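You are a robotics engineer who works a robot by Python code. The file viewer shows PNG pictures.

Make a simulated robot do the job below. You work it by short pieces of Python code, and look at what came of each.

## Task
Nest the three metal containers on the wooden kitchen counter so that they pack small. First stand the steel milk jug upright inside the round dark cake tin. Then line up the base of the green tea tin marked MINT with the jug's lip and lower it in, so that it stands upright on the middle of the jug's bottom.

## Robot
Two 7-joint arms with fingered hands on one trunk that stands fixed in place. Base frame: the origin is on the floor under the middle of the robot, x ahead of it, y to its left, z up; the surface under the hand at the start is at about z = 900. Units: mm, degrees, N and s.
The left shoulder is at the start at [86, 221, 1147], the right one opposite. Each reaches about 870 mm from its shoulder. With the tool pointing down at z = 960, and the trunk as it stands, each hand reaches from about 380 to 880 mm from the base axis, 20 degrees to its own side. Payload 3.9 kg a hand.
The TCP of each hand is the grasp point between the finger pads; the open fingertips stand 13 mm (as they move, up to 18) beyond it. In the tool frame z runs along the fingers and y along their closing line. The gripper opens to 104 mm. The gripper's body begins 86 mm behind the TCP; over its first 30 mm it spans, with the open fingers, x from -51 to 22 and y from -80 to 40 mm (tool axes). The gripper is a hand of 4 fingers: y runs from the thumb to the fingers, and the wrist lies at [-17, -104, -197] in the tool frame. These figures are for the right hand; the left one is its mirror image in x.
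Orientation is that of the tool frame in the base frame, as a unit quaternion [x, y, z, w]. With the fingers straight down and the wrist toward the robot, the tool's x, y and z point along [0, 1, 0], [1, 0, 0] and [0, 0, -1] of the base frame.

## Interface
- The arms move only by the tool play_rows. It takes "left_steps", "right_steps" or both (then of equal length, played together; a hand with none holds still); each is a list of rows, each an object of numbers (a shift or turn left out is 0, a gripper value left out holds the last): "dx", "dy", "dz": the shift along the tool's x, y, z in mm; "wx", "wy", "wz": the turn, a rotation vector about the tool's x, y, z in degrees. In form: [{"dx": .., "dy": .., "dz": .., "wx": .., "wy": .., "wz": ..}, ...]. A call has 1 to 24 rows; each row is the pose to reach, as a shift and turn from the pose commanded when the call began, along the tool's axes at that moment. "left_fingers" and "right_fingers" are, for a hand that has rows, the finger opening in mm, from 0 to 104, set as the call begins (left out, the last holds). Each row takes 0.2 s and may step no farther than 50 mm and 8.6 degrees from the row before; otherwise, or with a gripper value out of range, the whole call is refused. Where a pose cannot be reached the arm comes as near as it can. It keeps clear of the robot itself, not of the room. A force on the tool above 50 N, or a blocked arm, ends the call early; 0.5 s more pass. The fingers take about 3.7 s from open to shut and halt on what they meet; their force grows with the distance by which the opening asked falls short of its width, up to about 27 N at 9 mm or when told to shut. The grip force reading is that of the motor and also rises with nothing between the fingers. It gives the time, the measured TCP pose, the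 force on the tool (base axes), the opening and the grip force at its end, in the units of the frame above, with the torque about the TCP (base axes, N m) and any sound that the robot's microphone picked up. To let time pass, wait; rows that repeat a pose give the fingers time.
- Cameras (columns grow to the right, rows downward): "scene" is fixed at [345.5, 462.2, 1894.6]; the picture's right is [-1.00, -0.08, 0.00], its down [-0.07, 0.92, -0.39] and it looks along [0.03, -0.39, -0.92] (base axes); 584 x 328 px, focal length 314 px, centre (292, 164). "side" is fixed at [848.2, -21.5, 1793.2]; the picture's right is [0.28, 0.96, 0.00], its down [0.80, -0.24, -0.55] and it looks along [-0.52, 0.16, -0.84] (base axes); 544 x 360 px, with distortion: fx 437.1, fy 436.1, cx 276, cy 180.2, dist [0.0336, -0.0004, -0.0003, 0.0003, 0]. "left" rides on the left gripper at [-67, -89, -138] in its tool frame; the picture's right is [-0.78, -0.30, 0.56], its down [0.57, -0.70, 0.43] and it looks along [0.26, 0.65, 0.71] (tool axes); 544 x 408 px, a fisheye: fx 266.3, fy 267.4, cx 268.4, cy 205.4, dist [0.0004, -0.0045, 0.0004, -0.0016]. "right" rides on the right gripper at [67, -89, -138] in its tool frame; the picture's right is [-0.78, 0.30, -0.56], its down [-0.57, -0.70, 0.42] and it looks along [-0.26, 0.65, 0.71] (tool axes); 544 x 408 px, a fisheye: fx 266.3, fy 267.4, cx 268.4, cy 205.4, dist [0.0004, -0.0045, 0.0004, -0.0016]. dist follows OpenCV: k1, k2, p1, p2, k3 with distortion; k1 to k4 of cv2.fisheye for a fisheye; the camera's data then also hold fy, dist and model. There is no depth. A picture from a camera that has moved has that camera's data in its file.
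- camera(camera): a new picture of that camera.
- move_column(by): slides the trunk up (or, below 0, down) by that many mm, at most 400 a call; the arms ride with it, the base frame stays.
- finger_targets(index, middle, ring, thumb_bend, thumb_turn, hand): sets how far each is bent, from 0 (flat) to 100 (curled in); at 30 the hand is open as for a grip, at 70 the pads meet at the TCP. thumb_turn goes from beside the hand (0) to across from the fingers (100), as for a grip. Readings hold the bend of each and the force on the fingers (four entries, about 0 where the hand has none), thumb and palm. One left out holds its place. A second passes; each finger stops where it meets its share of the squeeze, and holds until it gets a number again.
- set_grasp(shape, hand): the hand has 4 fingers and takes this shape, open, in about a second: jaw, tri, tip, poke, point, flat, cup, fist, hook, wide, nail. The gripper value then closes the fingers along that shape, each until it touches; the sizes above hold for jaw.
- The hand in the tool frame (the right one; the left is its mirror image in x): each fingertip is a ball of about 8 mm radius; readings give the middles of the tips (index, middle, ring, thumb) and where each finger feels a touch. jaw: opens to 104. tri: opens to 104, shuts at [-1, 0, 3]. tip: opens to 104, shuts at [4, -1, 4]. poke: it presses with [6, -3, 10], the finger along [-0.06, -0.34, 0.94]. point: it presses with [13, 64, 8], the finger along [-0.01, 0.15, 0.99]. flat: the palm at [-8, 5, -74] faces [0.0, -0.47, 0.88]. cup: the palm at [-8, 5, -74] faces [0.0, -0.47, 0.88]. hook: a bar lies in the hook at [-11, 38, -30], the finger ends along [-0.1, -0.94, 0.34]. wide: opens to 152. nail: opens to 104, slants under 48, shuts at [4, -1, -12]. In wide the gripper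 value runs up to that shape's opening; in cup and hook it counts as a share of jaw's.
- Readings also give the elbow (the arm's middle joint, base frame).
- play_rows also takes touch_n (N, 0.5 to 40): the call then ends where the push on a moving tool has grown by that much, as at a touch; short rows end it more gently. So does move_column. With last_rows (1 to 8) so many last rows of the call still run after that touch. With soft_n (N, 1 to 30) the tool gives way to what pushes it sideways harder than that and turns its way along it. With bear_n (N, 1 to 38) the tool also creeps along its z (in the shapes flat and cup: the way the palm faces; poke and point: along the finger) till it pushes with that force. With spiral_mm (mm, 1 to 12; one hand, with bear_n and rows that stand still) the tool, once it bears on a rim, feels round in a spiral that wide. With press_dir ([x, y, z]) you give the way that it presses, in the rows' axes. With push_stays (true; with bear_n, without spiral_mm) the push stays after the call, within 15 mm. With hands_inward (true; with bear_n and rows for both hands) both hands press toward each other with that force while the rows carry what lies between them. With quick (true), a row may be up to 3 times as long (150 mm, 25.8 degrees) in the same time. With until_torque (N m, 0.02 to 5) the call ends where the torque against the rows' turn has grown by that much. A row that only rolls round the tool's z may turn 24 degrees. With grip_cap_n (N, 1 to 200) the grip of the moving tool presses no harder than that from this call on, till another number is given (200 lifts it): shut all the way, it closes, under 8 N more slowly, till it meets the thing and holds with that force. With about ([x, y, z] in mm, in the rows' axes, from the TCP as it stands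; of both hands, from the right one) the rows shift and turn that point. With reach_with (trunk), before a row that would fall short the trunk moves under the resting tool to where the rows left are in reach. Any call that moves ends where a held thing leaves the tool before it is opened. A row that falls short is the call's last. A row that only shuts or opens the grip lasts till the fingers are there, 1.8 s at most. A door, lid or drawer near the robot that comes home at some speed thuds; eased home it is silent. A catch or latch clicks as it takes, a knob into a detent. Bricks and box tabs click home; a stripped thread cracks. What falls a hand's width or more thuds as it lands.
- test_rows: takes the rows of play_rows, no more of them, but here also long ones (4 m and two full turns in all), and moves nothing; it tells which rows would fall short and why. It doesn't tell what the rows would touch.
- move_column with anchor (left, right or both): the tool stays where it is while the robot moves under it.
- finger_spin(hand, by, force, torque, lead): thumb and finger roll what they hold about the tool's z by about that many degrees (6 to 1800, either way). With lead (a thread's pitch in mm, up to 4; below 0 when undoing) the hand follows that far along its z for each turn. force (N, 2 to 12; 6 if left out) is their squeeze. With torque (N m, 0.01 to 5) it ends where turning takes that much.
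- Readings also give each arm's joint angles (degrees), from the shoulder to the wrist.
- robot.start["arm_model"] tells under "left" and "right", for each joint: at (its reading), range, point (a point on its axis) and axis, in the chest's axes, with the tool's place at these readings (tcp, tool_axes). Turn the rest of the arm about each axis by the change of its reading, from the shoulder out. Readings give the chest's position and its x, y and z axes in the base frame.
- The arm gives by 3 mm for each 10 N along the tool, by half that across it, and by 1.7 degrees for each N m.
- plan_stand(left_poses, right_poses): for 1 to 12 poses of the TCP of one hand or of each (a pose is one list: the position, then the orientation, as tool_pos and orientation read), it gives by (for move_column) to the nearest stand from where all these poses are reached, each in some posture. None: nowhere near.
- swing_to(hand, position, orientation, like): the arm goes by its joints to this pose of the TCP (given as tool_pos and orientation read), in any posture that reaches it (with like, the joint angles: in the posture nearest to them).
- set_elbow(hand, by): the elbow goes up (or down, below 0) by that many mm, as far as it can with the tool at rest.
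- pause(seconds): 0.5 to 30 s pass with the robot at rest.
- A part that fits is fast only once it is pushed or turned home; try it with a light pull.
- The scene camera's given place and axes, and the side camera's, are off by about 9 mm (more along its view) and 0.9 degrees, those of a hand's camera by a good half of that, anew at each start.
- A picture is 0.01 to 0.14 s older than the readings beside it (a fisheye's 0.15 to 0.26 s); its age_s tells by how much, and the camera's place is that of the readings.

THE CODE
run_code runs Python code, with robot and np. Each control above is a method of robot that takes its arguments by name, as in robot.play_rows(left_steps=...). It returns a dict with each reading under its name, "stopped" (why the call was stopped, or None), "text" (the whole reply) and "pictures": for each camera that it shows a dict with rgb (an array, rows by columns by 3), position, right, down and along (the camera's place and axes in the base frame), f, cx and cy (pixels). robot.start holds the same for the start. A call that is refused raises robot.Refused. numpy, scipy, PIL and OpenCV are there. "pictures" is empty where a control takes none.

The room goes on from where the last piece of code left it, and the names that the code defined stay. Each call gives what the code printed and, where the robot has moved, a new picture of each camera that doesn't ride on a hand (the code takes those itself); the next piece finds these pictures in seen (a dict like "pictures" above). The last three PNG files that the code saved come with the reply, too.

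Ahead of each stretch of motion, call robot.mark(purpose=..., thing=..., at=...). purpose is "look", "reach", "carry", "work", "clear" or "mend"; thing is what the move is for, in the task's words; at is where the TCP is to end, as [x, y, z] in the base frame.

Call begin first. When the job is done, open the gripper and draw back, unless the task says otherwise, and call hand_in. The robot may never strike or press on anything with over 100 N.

Request:
begin()

```text
The code runs in /workdir/runs/start0.
time_s: 0.0
left_tool_pos: [512.3, 324.5, 1215.5]
left_orientation: [0.707, 0.707, 0.0, 0.0]
left_wrist_force: [-0.3, 0.7, -0.6]
left_wrist_torque: [-0.03, -0.03, 0.0]
left_grip_width: 103.7
left_gripper_force: 0.0
left_shape: jaw
left_bend: [30.0, 30.0, 30.0, 30.0, 98.0]
left_finger forces: [0.1, 0.0, 0.0, 0.0, 0.1, 0.0]
left_fingertips: [[-11.9, 58.7, 2.5], [11.5, 59.7, 4.2], [35.0, 59.4, -0.2], [0.3, -60.1, 0.9]]
left_joint angles: [50.1, 71.8, 1.7, 116.1, 76.3, -111.2, 38.8]
left_elbow: [233.7, 471.7, 1134.5]
right_tool_pos: [594.1, -117.7, 1284.5]
right_orientation: [0.707, 0.707, 0.0, 0.0]
right_wrist_force: [-1.0, -0.3, -0.1]
right_wrist_torque: [-0.02, -0.01, -0.02]
right_grip_width: 103.4
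right_gripper_force: 0.0
right_shape: jaw
right_bend: [30.0, 30.0, 30.0, 30.0, 98.0]
right_finger forces: [0.0, 0.1, 0.1, 0.0, 0.0, 0.0]
right_fingertips: [[12.7, 59.2, 2.6], [-11.3, 60.0, 4.3], [-35.4, 59.1, 0.3], [-0.7, -59.4, 0.4]]
right_joint angles: [89.3, 44.2, -30.5, 92.3, 62.5, -114.9, 50.8]
right_elbow: [354.3, -323.5, 1216.8]
trunk travel left (down, up): [-593.0, 347.0]
chest position: [-0.0, 0.0, 1140.8]
chest axes: [[1.0, -0.0002, -0.0002], [0.0002, 1.0, -0.0001], [0.0002, 0.0001, 1.0]]
at 0 s; pictures: scene, side
```

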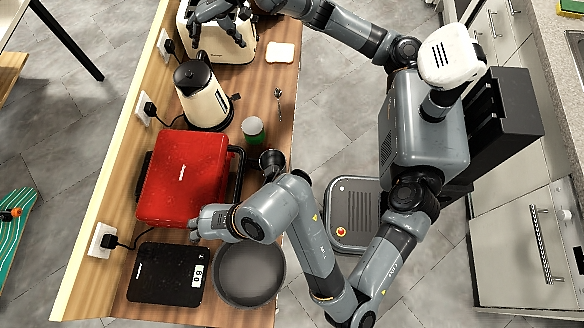

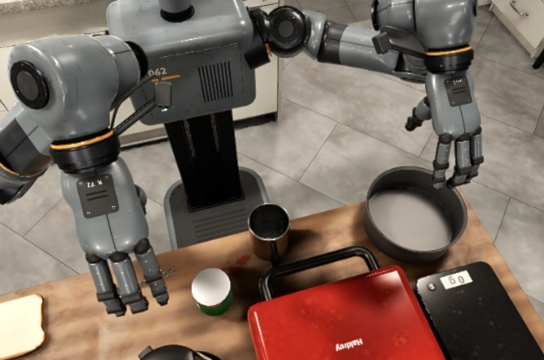

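```python
from PIL import Image
import cv2, json
print(robot.start.keys())
print(robot.start['arm_model'])
P={}
for c in ['scene','side','left','right']:
    r=robot.camera(camera=c)
    P[c]=r['pictures'][c]
    print(c,{k:v for k,v in P[c].items() if k!='rgb'})
def up(a,name,box=None,s=3):
    im=Image.fromarray(a)
    if box: im=im.crop(box)
    im=im.resize((int(im.width*s),int(im.height*s)),Image.LANCZOS); im.save(name)
up(P['scene']['rgb'],'scene.png',(110,0,340,328),4)
up(P['side']['rgb'],'side.png',(150,140,544,360),4)
up(np.hstack([P['left']['rgb'],P['right']['rgb']]),'hands.png',None,1.7)
```

```text
dict_keys(['stopped', 'text', 'time_s', 'left_tool_pos', 'left_orientation', 'left_wrist_force', 'left_wrist_torque', 'left_grip_width', 'left_gripper_force', 'left_shape', 'left_bend', 'left_finger forces', 'left_fingertips', 'left_joint angles', 'left_elbow', 'right_tool_pos', 'right_orientation', 'right_wrist_force', 'right_wrist_torque', 'right_grip_width', 'right_gripper_force', 'right_shape', 'right_bend', 'right_finger forces', 'right_fingertips', 'right_joint angles', 'right_elbow', 'trunk travel left (down, up)', 'chest position', 'chest axes', 'pictures', 'arm_model'])
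{'left': {'at': [50.09, 71.81, 1.71, 116.1, 76.26, -111.17, 38.78], 'range': [[-66.0, 170.0], [-23.0, 147.0], [-147.0, 147.0], [2.0, 144.0], [-164.0, 164.0], [-115.0, 115.0], [-172.0, 172.0]], 'point': [[69.8, 153.4, 0.1], [85.5, 220.8, 7.1], [124.1, 297.9, -2.7], [232.5, 471.4, -3.3], [292.2, 428.6, 82.6], [407.3, 341.3, 274.0], [440.4, 341.3, 230.1]], 'axis': [[0.0001, -0.9553, -0.2956], [0.6414, -0.2267, 0.7329], [-0.4442, -0.8887, 0.1138], [0.6444, -0.4051, -0.6486], [-0.3636, 0.5839, -0.7259], [-0.5005, -0.7796, -0.3764], [-0.6014, 0.0003, 0.799]], 'slides': [False, False, False, False, False, False, False], 'tcp': [511.6, 324.4, 77.5], 'tool_axes': [[0.0, 1.0, -0.0003], [1.0, 0.0, -0.0005], [-0.0005, -0.0003, -1.0]]}, 'right': {'at': [89.34, 44.24, -30.51, 92.3, 62.46, -114.9, 50.76], 'range': [[-66.0, 170.0], [-23.0, 147.0], [-147.0, 147.0], [2.0, 144.0], [-164.0, 164.0], [-115.0, 115.0], [-172.0, 172.0]], 'point': [[69.8, -153.6, 0.1], [90.3, -217.1, 19.5], [167.6, -255.1, 30.3], [355.0, -323.2, 76.0], [404.1, -258.8, 154.8], [489.7, -134.9, 341.4], [522.8, -134.9, 297.5]], 'axis': [[-0.0001, -0.9554, 0.2954], [-0.0114, -0.2954, -0.9553], [0.8905, -0.4375, 0.1247], [-0.3861, -0.5817, 0.7159], [0.2048, 0.7027, 0.6814], [0.6191, -0.6322, 0.4659], [0.6015, 0.0002, -0.7989]], 'slides': [False, False, False, False, False, False, False], 'tcp': [594.0, -118.0, 144.9], 'tool_axes': [[-0.0004, 1.0, -0.0001], [1.0, 0.0004, -0.0004], [-0.0004, -0.0001, -1.0]]}}
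scene {'position': array([ 345.5,  462.2, 1894.6]), 'right': array([-0.997, -0.077,  0.   ]), 'down': array([-0.0708,  0.9163, -0.3942]), 'along': array([ 0.0304, -0.3931, -0.919 ]), 'f': 314.5, 'cx': 292.0, 'cy': 164.0, 'age_s': 0.032}
side {'position': array([ 848.2,  -21.5, 1793.2]), 'right': array([0.2843, 0.9587, 0.    ]), 'down': array([ 0.8035, -0.2383, -0.5455]), 'along': array([-0.523 ,  0.1551, -0.8381]), 'f': 437.1, 'cx': 276.0, 'cy': 180.2, 'fy': 436.1, 'dist': array([ 0.0336, -0.0004, -0.0003,  0.0003,  0.    ]), 'model': 'radial', 'age_s': 0.039}
left {'position': array([ 421.9,  257.4, 1355.2]), 'right': array([-0.298 , -0.7758, -0.5561]), 'down': array([-0.7006,  0.5735, -0.4246]), 'along': array([ 0.6484,  0.2631, -0.7144]), 'f': 266.3, 'cx': 268.4, 'cy': 205.4, 'fy': 267.4, 'dist': array([ 0.0004, -0.0045,  0.0004, -0.0016]), 'model': 'fisheye', 'age_s': 0.223}
right {'position': array([ 505.4,  -49.4, 1421.6]), 'right': array([ 0.2955, -0.7761,  0.5571]), 'down': array([-0.7021, -0.5719, -0.4242]), 'along': array([ 0.6478, -0.2658, -0.7139]), 'f': 266.3, 'cx': 268.4, 'cy': 205.4, 'fy': 267.4, 'dist': array([ 0.0004, -0.0045,  0.0004, -0.0016]), 'model': 'fisheye', 'age_s': 0.217}
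at 0 s; pictures: scene.png, side.png, hands.png
```

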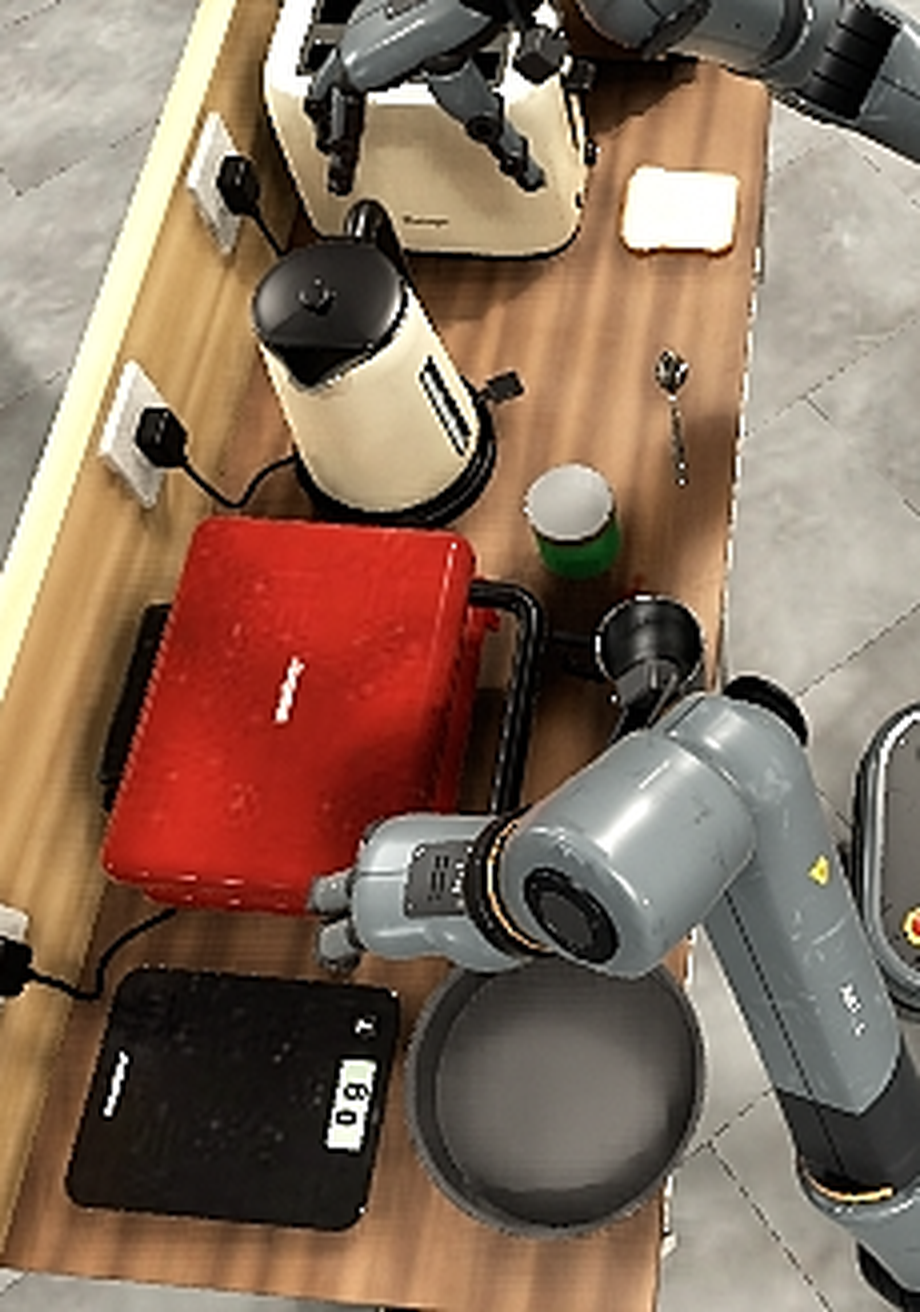

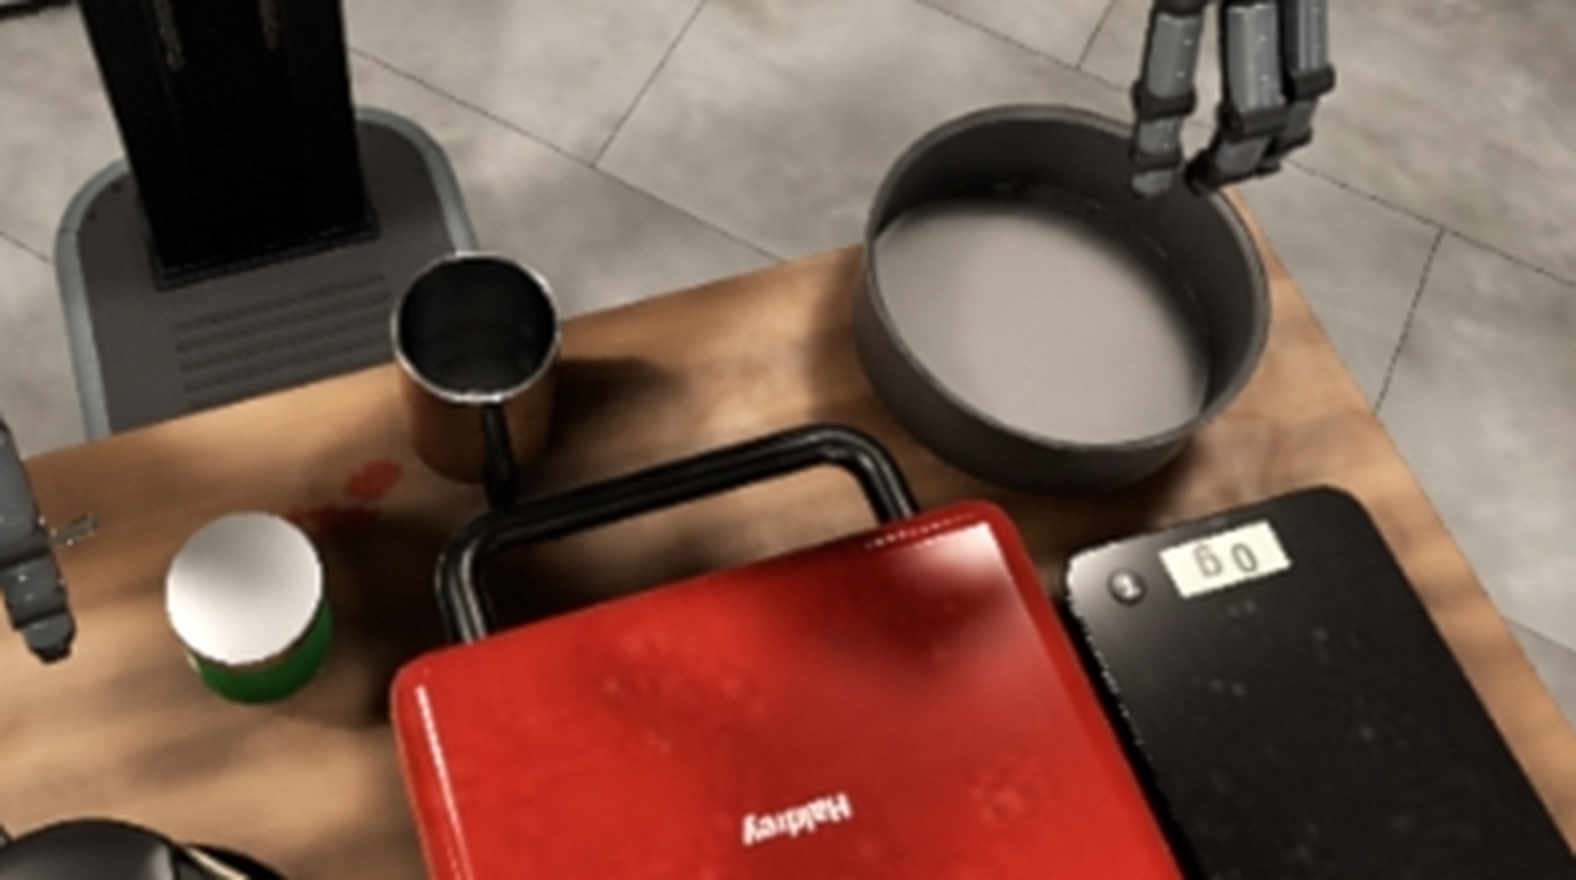

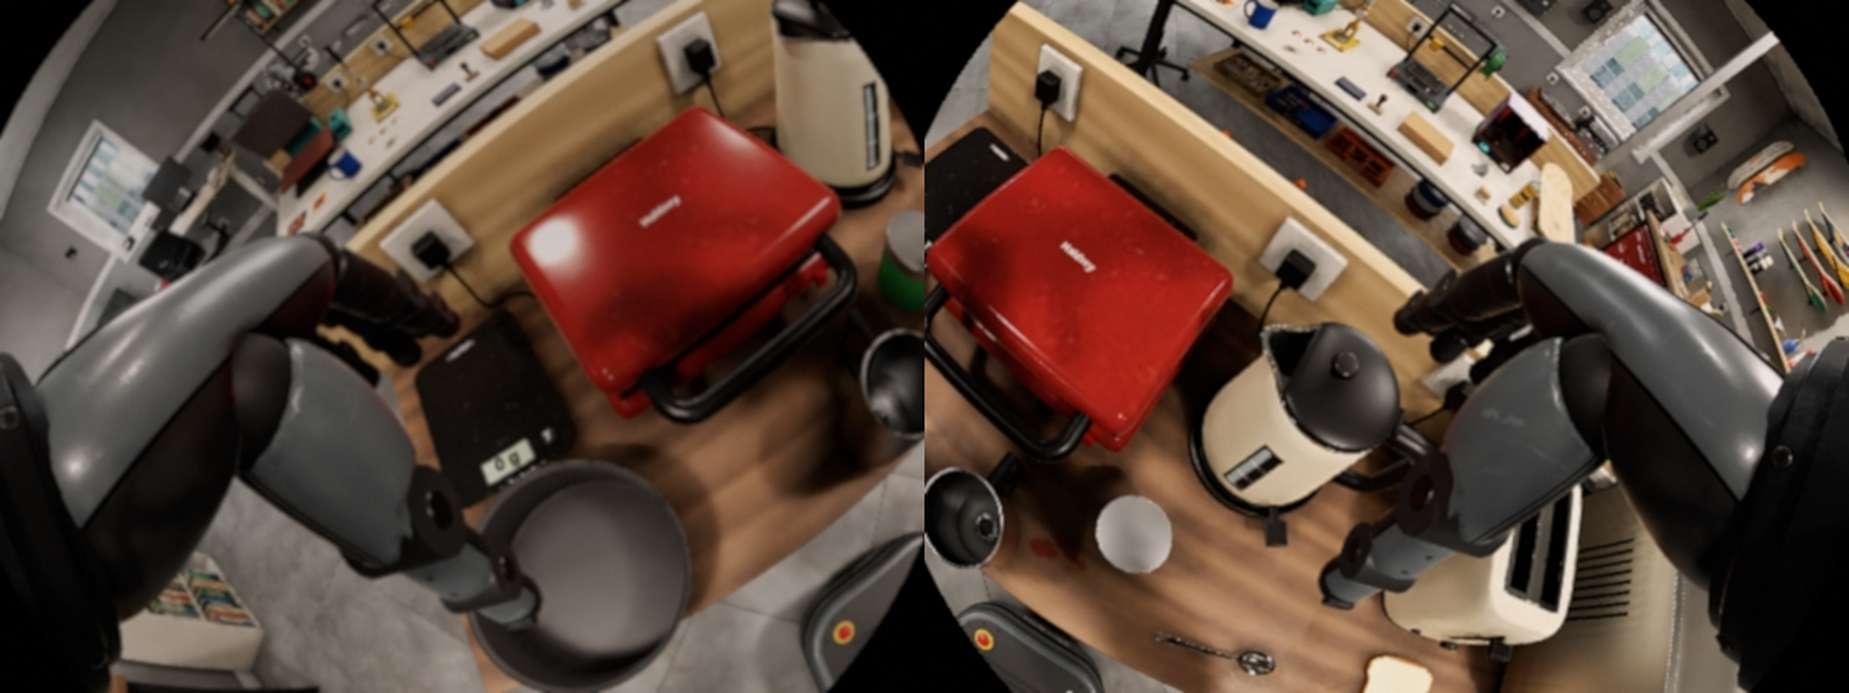

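```python
from scipy.spatial.transform import Rotation as Ro
from scipy.optimize import least_squares
def camR(c): return np.array([c['right'],c['down'],c['along']],float)
def proj(c,X):
    X=np.atleast_2d(np.array(X,float)); q=(X-np.array(c['position']))@camR(c).T
    fx=c['f']; fy=c.get('fy',fx); m=c.get('model')
    if m=='fisheye':
        r=np.hypot(q[:,0],q[:,1]); th=np.arctan2(r,q[:,2]); k=c['dist']
        td=th*(1+k[0]*th**2+k[1]*th**4+k[2]*th**6+k[3]*th**8)
        x=td*q[:,0]/np.maximum(r,1e-9); y=td*q[:,1]/np.maximum(r,1e-9)
    else:
        x=q[:,0]/q[:,2]; y=q[:,1]/q[:,2]
        if m=='radial':
            k1,k2,p1,p2,k3=c['dist']; r2=x*x+y*y; s=1+k1*r2+k2*r2**2+k3*r2**3
            x,y=x*s+2*p1*x*y+p2*(r2+2*x*x), y*s+p1*(r2+2*y*y)+2*p2*x*y
    return np.stack([c['cx']+fx*x,c['cy']+fy*y],1)
def ray(c,uv):
    uv=np.atleast_2d(np.array(uv,float)); fx=c['f']; fy=c.get('fy',fx); m=c.get('model')
    x=(uv[:,0]-c['cx'])/fx; y=(uv[:,1]-c['cy'])/fy
    if m=='fisheye':
        td=np.hypot(x,y); th=td.copy(); k=c['dist']
        for i in range(20): th=td/(1+k[0]*th**2+k[1]*th**4+k[2]*th**6+k[3]*th**8)
        d=np.stack([np.sin(th)*x/td,np.sin(th)*y/td,np.cos(th)],1)
    else:
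        if m=='radial':
            K=np.array([[fx,0,c['cx']],[0,fy,c['cy']],[0,0,1]])
            p=cv2.undistortPoints(uv.reshape(-1,1,2),K,np.array(c['dist'])).reshape(-1,2); x,y=p[:,0],p[:,1]
        d=np.stack([x,y,np.ones_like(x)],1); d/=np.linalg.norm(d,axis=1)[:,None]
    return d@camR(c)
def onz(c,uv,z):
    d=ray(c,uv); p=np.array(c['position']); t=(z-p[2])/d[:,2]; return p+d*t[:,None]
def tri(obs):
    A=np.zeros((3,3)); b=np.zeros(3)
    for c,uv in obs:
        d=ray(c,uv)[0]; M=np.eye(3)-np.outer(d,d); A+=M; b+=M@np.array(c['position'])
    X=np.linalg.solve(A,b)
    return X,[np.round(proj(c,X)[0]-uv,1) for c,uv in obs]
def crop(c,box,s=8,gamma=1.0,curves=(),grid=10):
    a=c['rgb'] if isinstance(c,dict) else c
    a=(255*(a/255.)**gamma).astype(np.uint8)
    im=np.array(Image.fromarray(a).crop(box).resize(((box[2]-box[0])*s,(box[3]-box[1])*s),Image.BICUBIC)).copy()
    f=lambda uv:((np.array(uv)+0.5-np.array(box[:2]))*s-0.5)
    if grid:
        for u in range((box[0]//grid+1)*grid,box[2],grid):
            x=int(f([u,0])[0]); cv2.line(im,(x,0),(x,8),(255,255,0),1); cv2.putText(im,str(u),(x-12,20),0,0.4,(255,255,0),1)
        for v in range((box[1]//grid+1)*grid,box[3],grid):
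            y=int(f([0,v])[1]); cv2.line(im,(0,y),(8,y),(255,255,0),1); cv2.putText(im,str(v),(10,y+4),0,0.4,(255,255,0),1)
        for u in range((box[0]//grid+1)*grid,box[2],grid):
            for v in range((box[1]//grid+1)*grid,box[3],grid):
                cv2.circle(im,tuple(np.round(f([u,v])).astype(int)),1,(0,255,255),-1)
    for X,col in curves:
        for p in proj(c,X):
            if np.all(np.abs(p)<5000): cv2.circle(im,tuple(np.round(f(p)).astype(int)),1,col,-1)
    return im
def save(name,ims):
    h=max(i.shape[0] for i in ims)
    Image.fromarray(np.hstack([np.pad(i,((0,h-i.shape[0]),(0,4),(0,0))) for i in ims])).save(name)
def avgpic(cam,n=5):
    ps=[robot.camera(camera=cam)['pictures'][cam] for i in range(n)]
    p=dict(ps[-1]); p['rgb']=np.round(np.mean([q['rgb'] for q in ps],0)).astype(np.uint8); return p
P={c:avgpic(c,4) for c in P}
save('a.png',[crop(P['side'],(235,190,305,280),9,0.6),crop(P['scene'],(230,110,300,200),9,0.6)])
save('b.png',[crop(P['right'],(0,250,160,350),8,0.6),crop(P['left'],(484,110,544,270),5,0.6)])
save('c.png',[crop(P['side'],(180,255,250,325),9,0.8),crop(P['side'],(355,155,480,275),7,0.6)])
```

```text
at 0 s; pictures: a.png, b.png, c.png
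```

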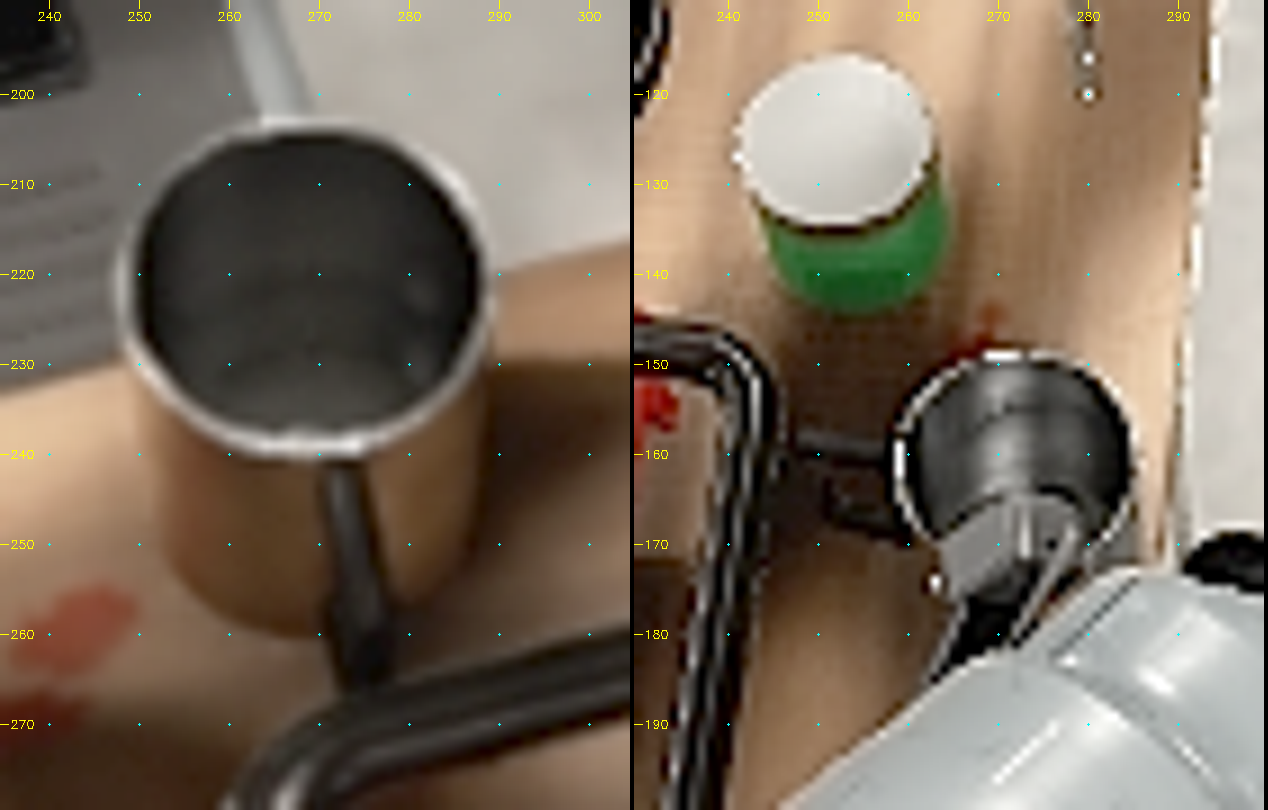

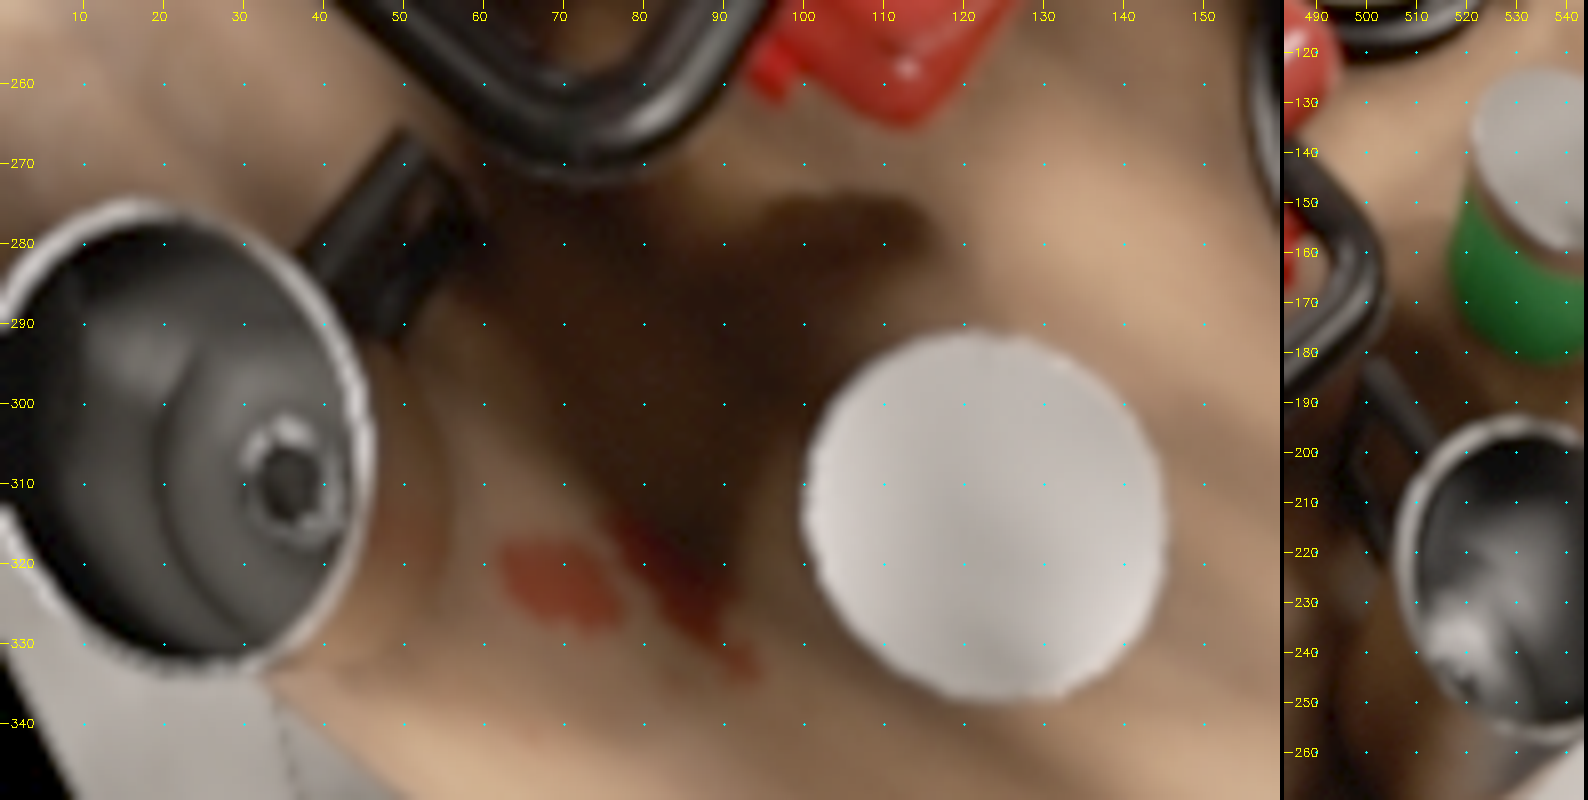

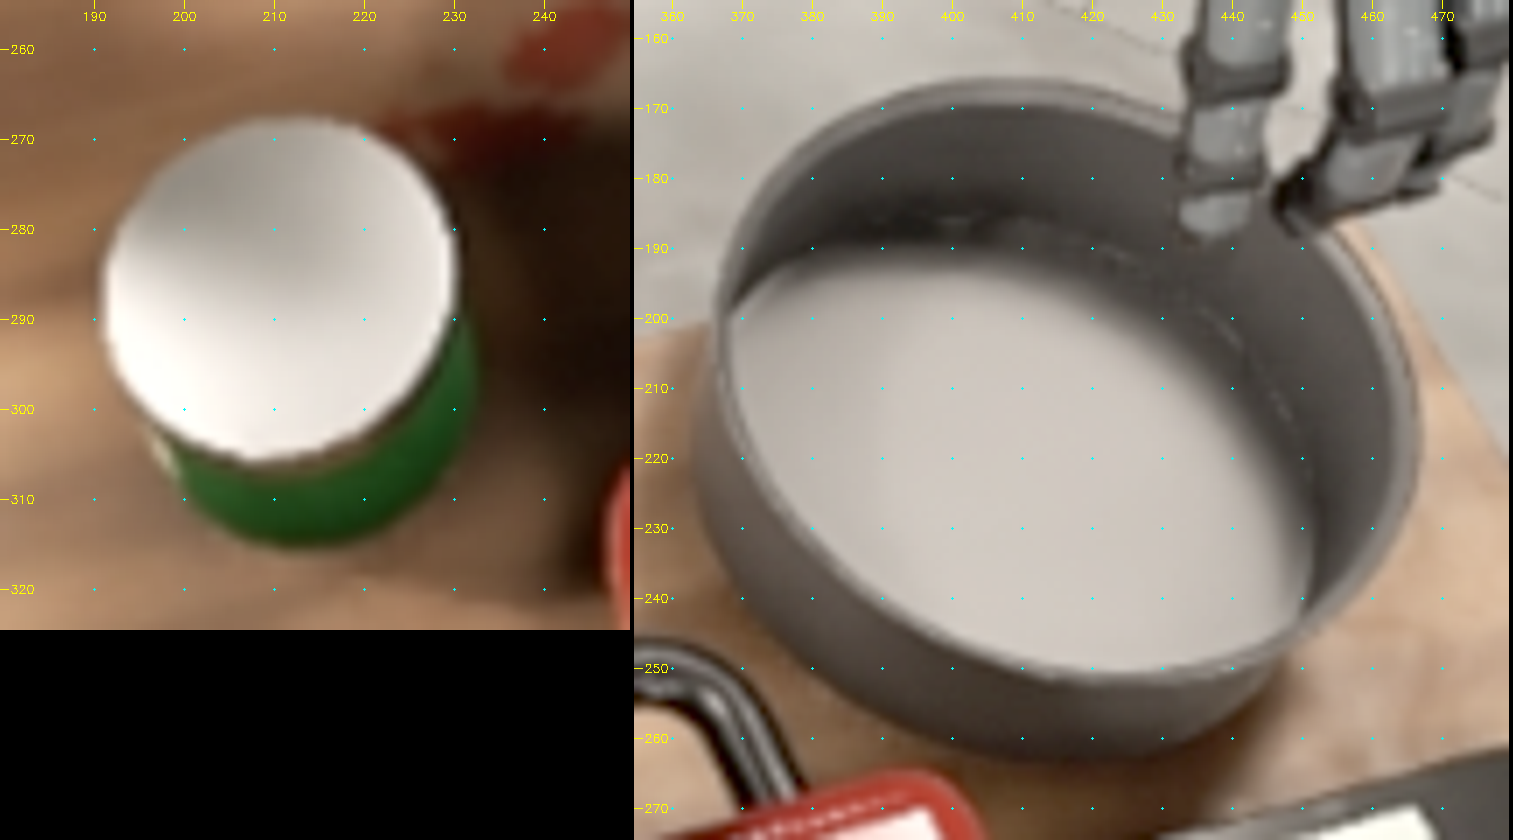

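```python
def circ(x,y,z,r,n=72,a0=0,a1=360):
    a=np.radians(np.linspace(a0,a1,n,endpoint=False)); return np.stack([x+r*np.cos(a),y+r*np.sin(a),np.full(n,z)],1)
def cres(c,uv,p):
    X=onz(c,uv,p[2]); d=X[:,:2]-p[:2]; rr=np.linalg.norm(d,axis=1)
    Y=X.copy(); Y[:,:2]=p[:2]+d/rr[:,None]*p[3]
    T=np.stack([-d[:,1],d[:,0],0*rr],1)/rr[:,None]
    a=proj(c,Y); t=proj(c,Y+T*0.5)-a; t/=np.linalg.norm(t,axis=1)[:,None]
    e=np.array(uv)-a
    return e[:,0]*t[:,1]-e[:,1]*t[:,0]
def fitc(obs,p0):
    r=least_squares(lambda p:np.concatenate([cres(c,uv,p) for c,uv in obs]),p0); return r.x,np.round(r.fun,1)
O={}
O['jug']={'side':[(247.3,221),(289.7,222),(268,202.7),(268,240.7),(253,208.5),(284,209),(253.5,235),(284,234.5)],
 'scene':[(258.3,160),(285.5,161),(271,148.5),(262,152),(281.5,152.5),(261,168.5)],
 'right':[(17,274.5),(46.5,306),(22,334),(0,285),(0,318),(36,281.5),(41,326)],
 'left':[(530,193),(505.7,220),(535,258),(512,201),(514,246)]}
O['tea']={'side':[(191,287),(230.2,285),(212,267.3),(209,305.5),(197,274),(225,273),(196.5,300.5),(224,299)],
 'scene':[(240.8,126),(262.7,125),(253,115.5),(251,134.7)],
 'right':[(99.8,312),(145.5,315),(122,290.7),(124,337.5),(106,297),(138.5,297.5),(139,331.5),(107,331)],
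 'left':[(521,136),(535,123.3),(541,159.7),(527,152)]}
O['cake']={'side':[(366,203),(408,165.5),(467,215),(424,252.5),(380,174),(457,189),(380,233),(455,241.5)]}
for k in ['jug','tea']:
    print(k,fitc([(P[c],np.array(v)) for c,v in O[k].items()],[450,0,990,40]))
    for c,v in O[k].items():
        for z in (980,1000):
            r=least_squares(lambda p:cres(P[c],np.array(v),np.array([p[0],p[1],z,p[2]])),[*onz(P[c],v,z).mean(0)[:2],40]); print(c,z,r.x.round(1))
save('a.png',[crop(P['scene'],(200,230,300,320),8,0.6),crop(P['left'],(265,260,415,408),5,0.6)])
save('b.png',[crop(P['scene'],(115,110,300,320),6,0.7)])
save('c.png',[crop(P['left'],(230,50,544,330),4,0.7,grid=20)])
```

```text
jug (array([ 451.54663532,   76.51926819, 1011.78079882,   41.93295332]), array([ 1.5, -2.2, -1.3,  0.4, -0.1, -2. ,  1.7, -1.1,  4.7, -4.7,  0.6,
        3. , -2.6,  2.5, -4.3, -4.4,  4.5, -0.6,  3.6, -6.2, -1.2, -0.3,
        5.8, -3.5,  3.9,  3.1]))
side 980 [434.5  84.7  44.5]
side 1000 [444.6  82.1  43.4]
scene 980 [440.9  64.4  43. ]
scene 1000 [438.8  73.1  42.1]
right 980 [456.8  85.2  46. ]
right 1000 [459.   79.1  43.9]
left 980 [446.   52.7  47.5]
left 1000 [444.7  63.6  45. ]
tea (array([539.42935824, -61.36117659, 983.90157948,  36.82769794]), array([ 0.7, -1. , -0.9,  0.4,  0. , -0.8,  1.1, -0.3,  5.3, -5.6, -0.4,
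       -2.3,  1.7, -2.2, -2.8,  2.7, -0.4, -4. ,  0.6,  2.4,  6.2,  1.9,
       -3.6,  0.5]))
side 980 [537.2 -59.8  37.2]
side 1000 [544.8 -58.9  36.3]
scene 980 [520.8 -60.1  36.7]
scene 1000 [516.9 -48.7  35.9]
right 980 [545.2 -62.1  37.4]
right 1000 [543.4 -61.5  35.7]
left 980 [528.  -67.9  37.1]
left 1000 [522.4 -50.6  35.1]
at 0 s; pictures: a.png, b.png, c.png
```

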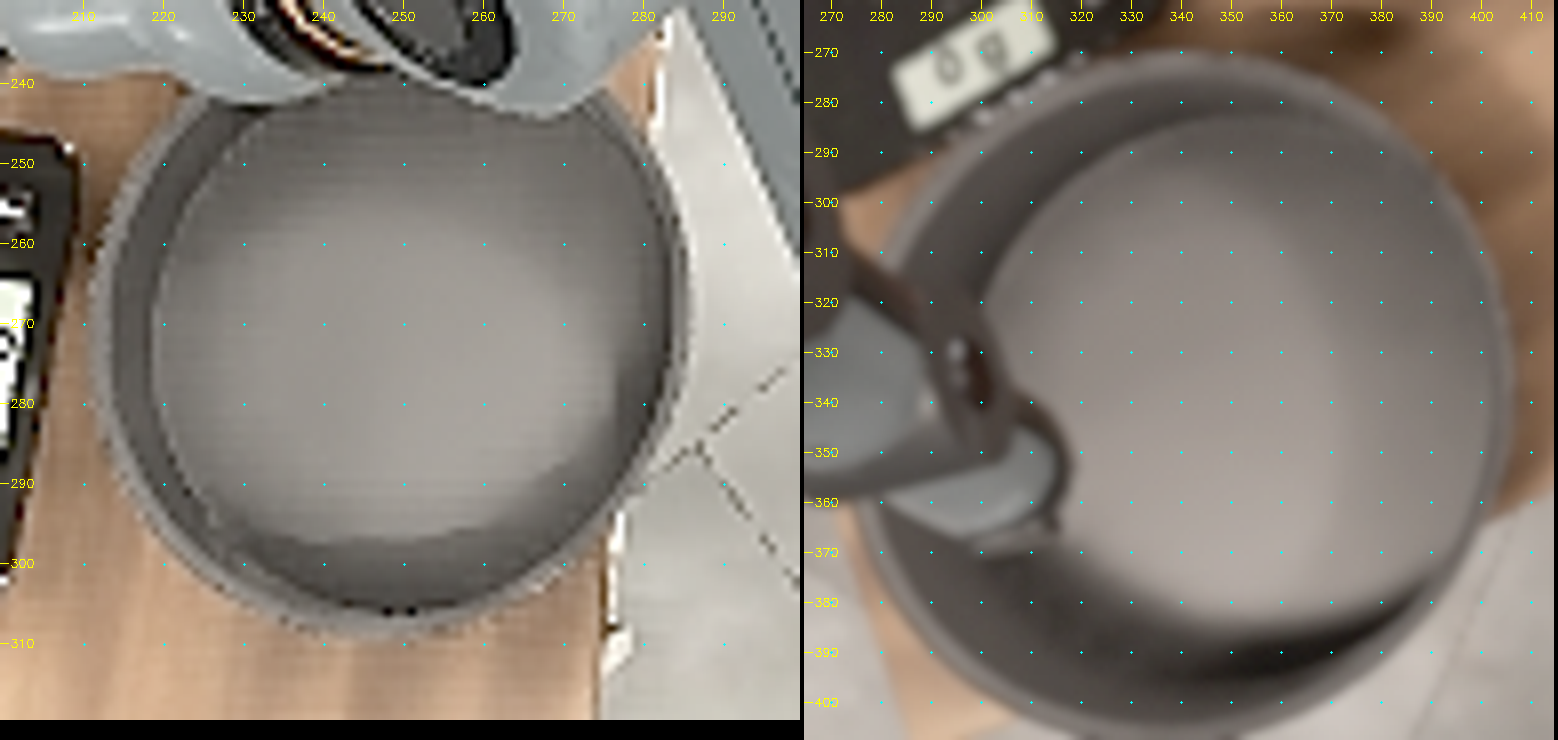

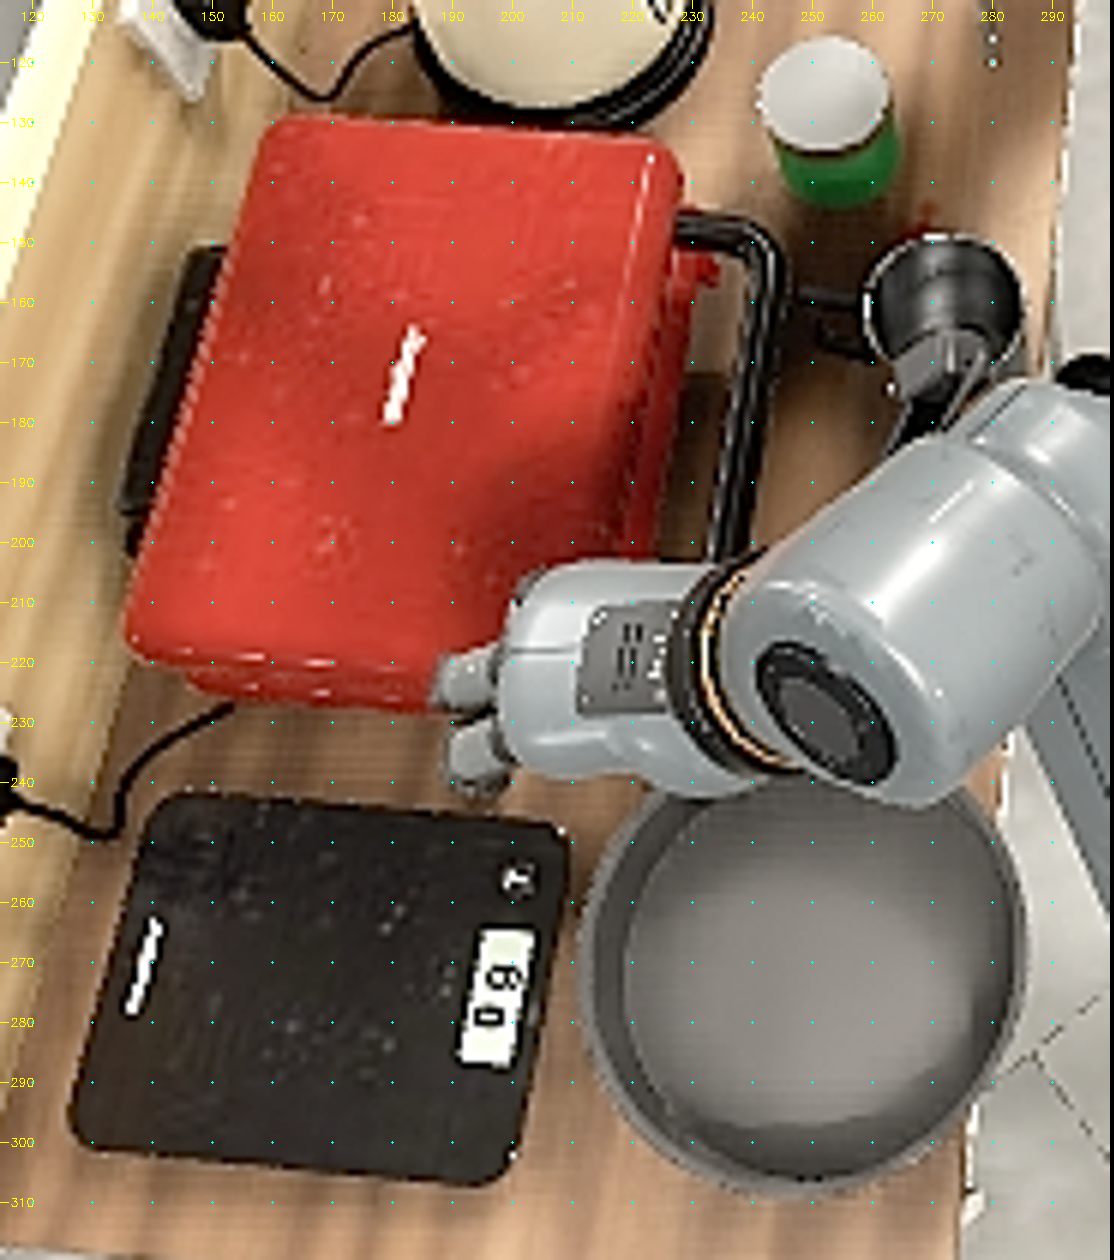

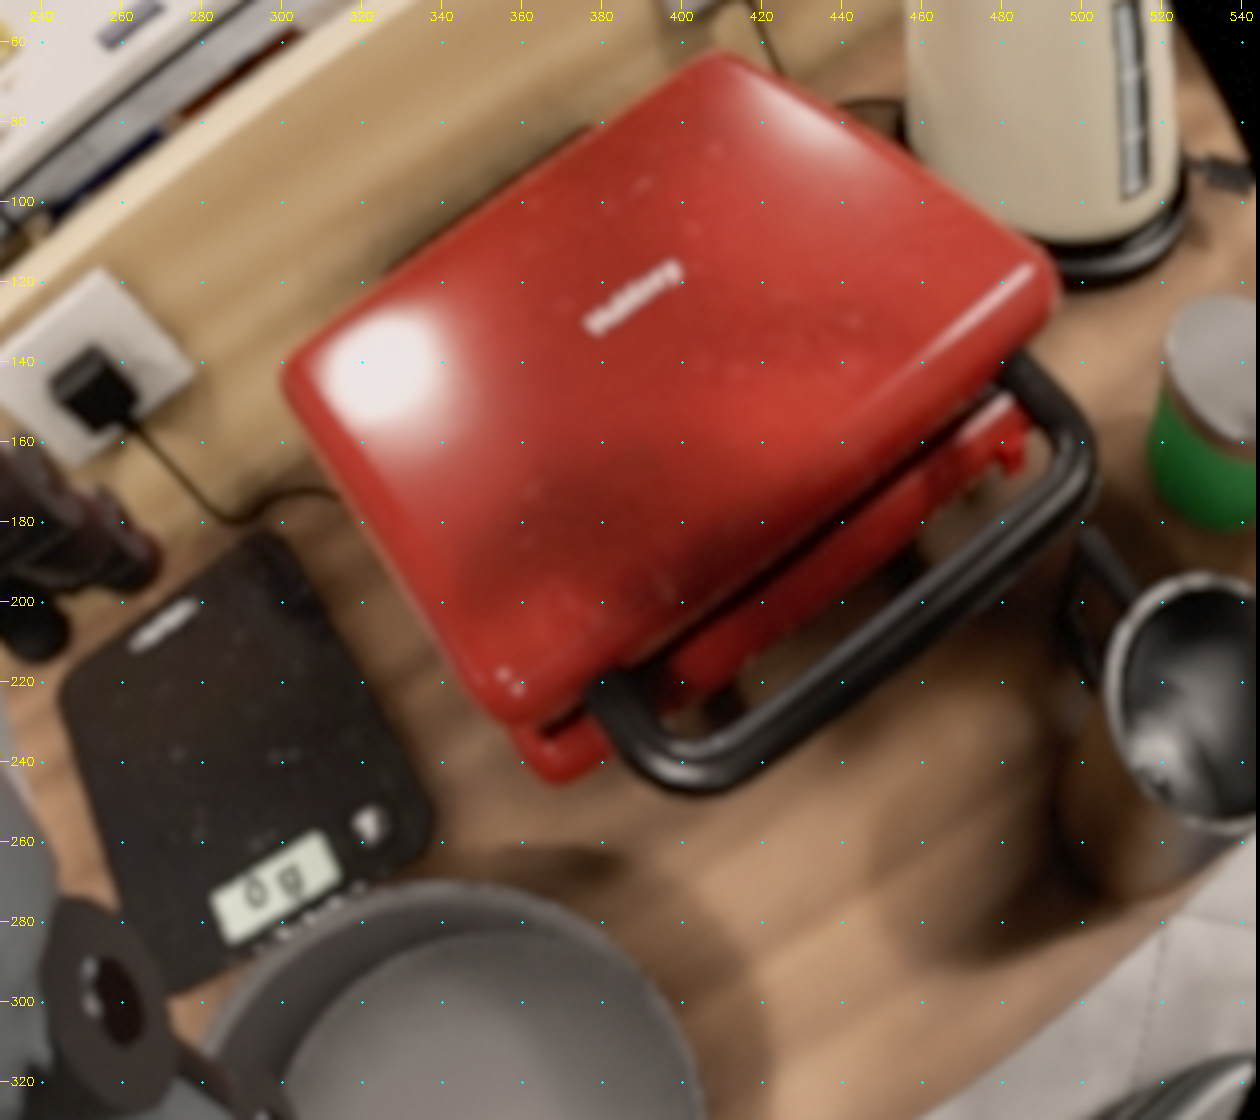

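```python
S=robot.start
def pose(s,h): return np.array(s[h+'_tool_pos'],float),Ro.from_quat(s[h+'_orientation']).as_matrix()
def tips(s,h):
    p,R=pose(s,h); return p+np.array(s[h+'_fingertips'])@R.T
def ball(c,X,r=8):
    out=[]
    for x in np.atleast_2d(X):
        d=x-np.array(c['position']); d/=np.linalg.norm(d); u=np.cross(d,[0.3,0.5,0.1]); u/=np.linalg.norm(u); v=np.cross(d,u)
        a=np.linspace(0,2*np.pi,24,endpoint=False); out.append(x+r*(np.outer(np.cos(a),u)+np.outer(np.sin(a),v))); out.append(x[None])
    return np.vstack(out)
TL,TR=tips(S,'left'),tips(S,'right'); print(TL,TR)
red=(255,0,0)
save('a.png',[crop(P['side'],(85,245,185,325),8,0.6,[(ball(P['side'],TR),red)]),crop(P['side'],(395,95,490,195),8,0.6,[(ball(P['side'],TL),red)])])
save('b.png',[crop(P['scene'],(175,0,300,105),8,0.6,[(ball(P['scene'],TR),red)]),crop(P['scene'],(175,200,235,260),8,0.6,[(ball(P['scene'],TL),red)])])
save('c.png',[crop(P['left'],(180,130,340,390),4,0.5,[(ball(P['left'],TL),red)],20),crop(P['right'],(190,130,350,390),4,0.5,[(ball(P['right'],TR),red)],20)])
```

```text
[[ 571.   312.6 1213. ]
 [ 572.   336.  1211.3]
 [ 571.7  359.5 1215.7]
 [ 452.2  324.8 1214.6]] [[ 653.3 -105.  1281.9]
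 [ 654.1 -129.  1280.2]
 [ 653.2 -153.1 1284.2]
 [ 534.7 -118.4 1284.1]]
at 0 s; pictures: a.png, b.png, c.png
```

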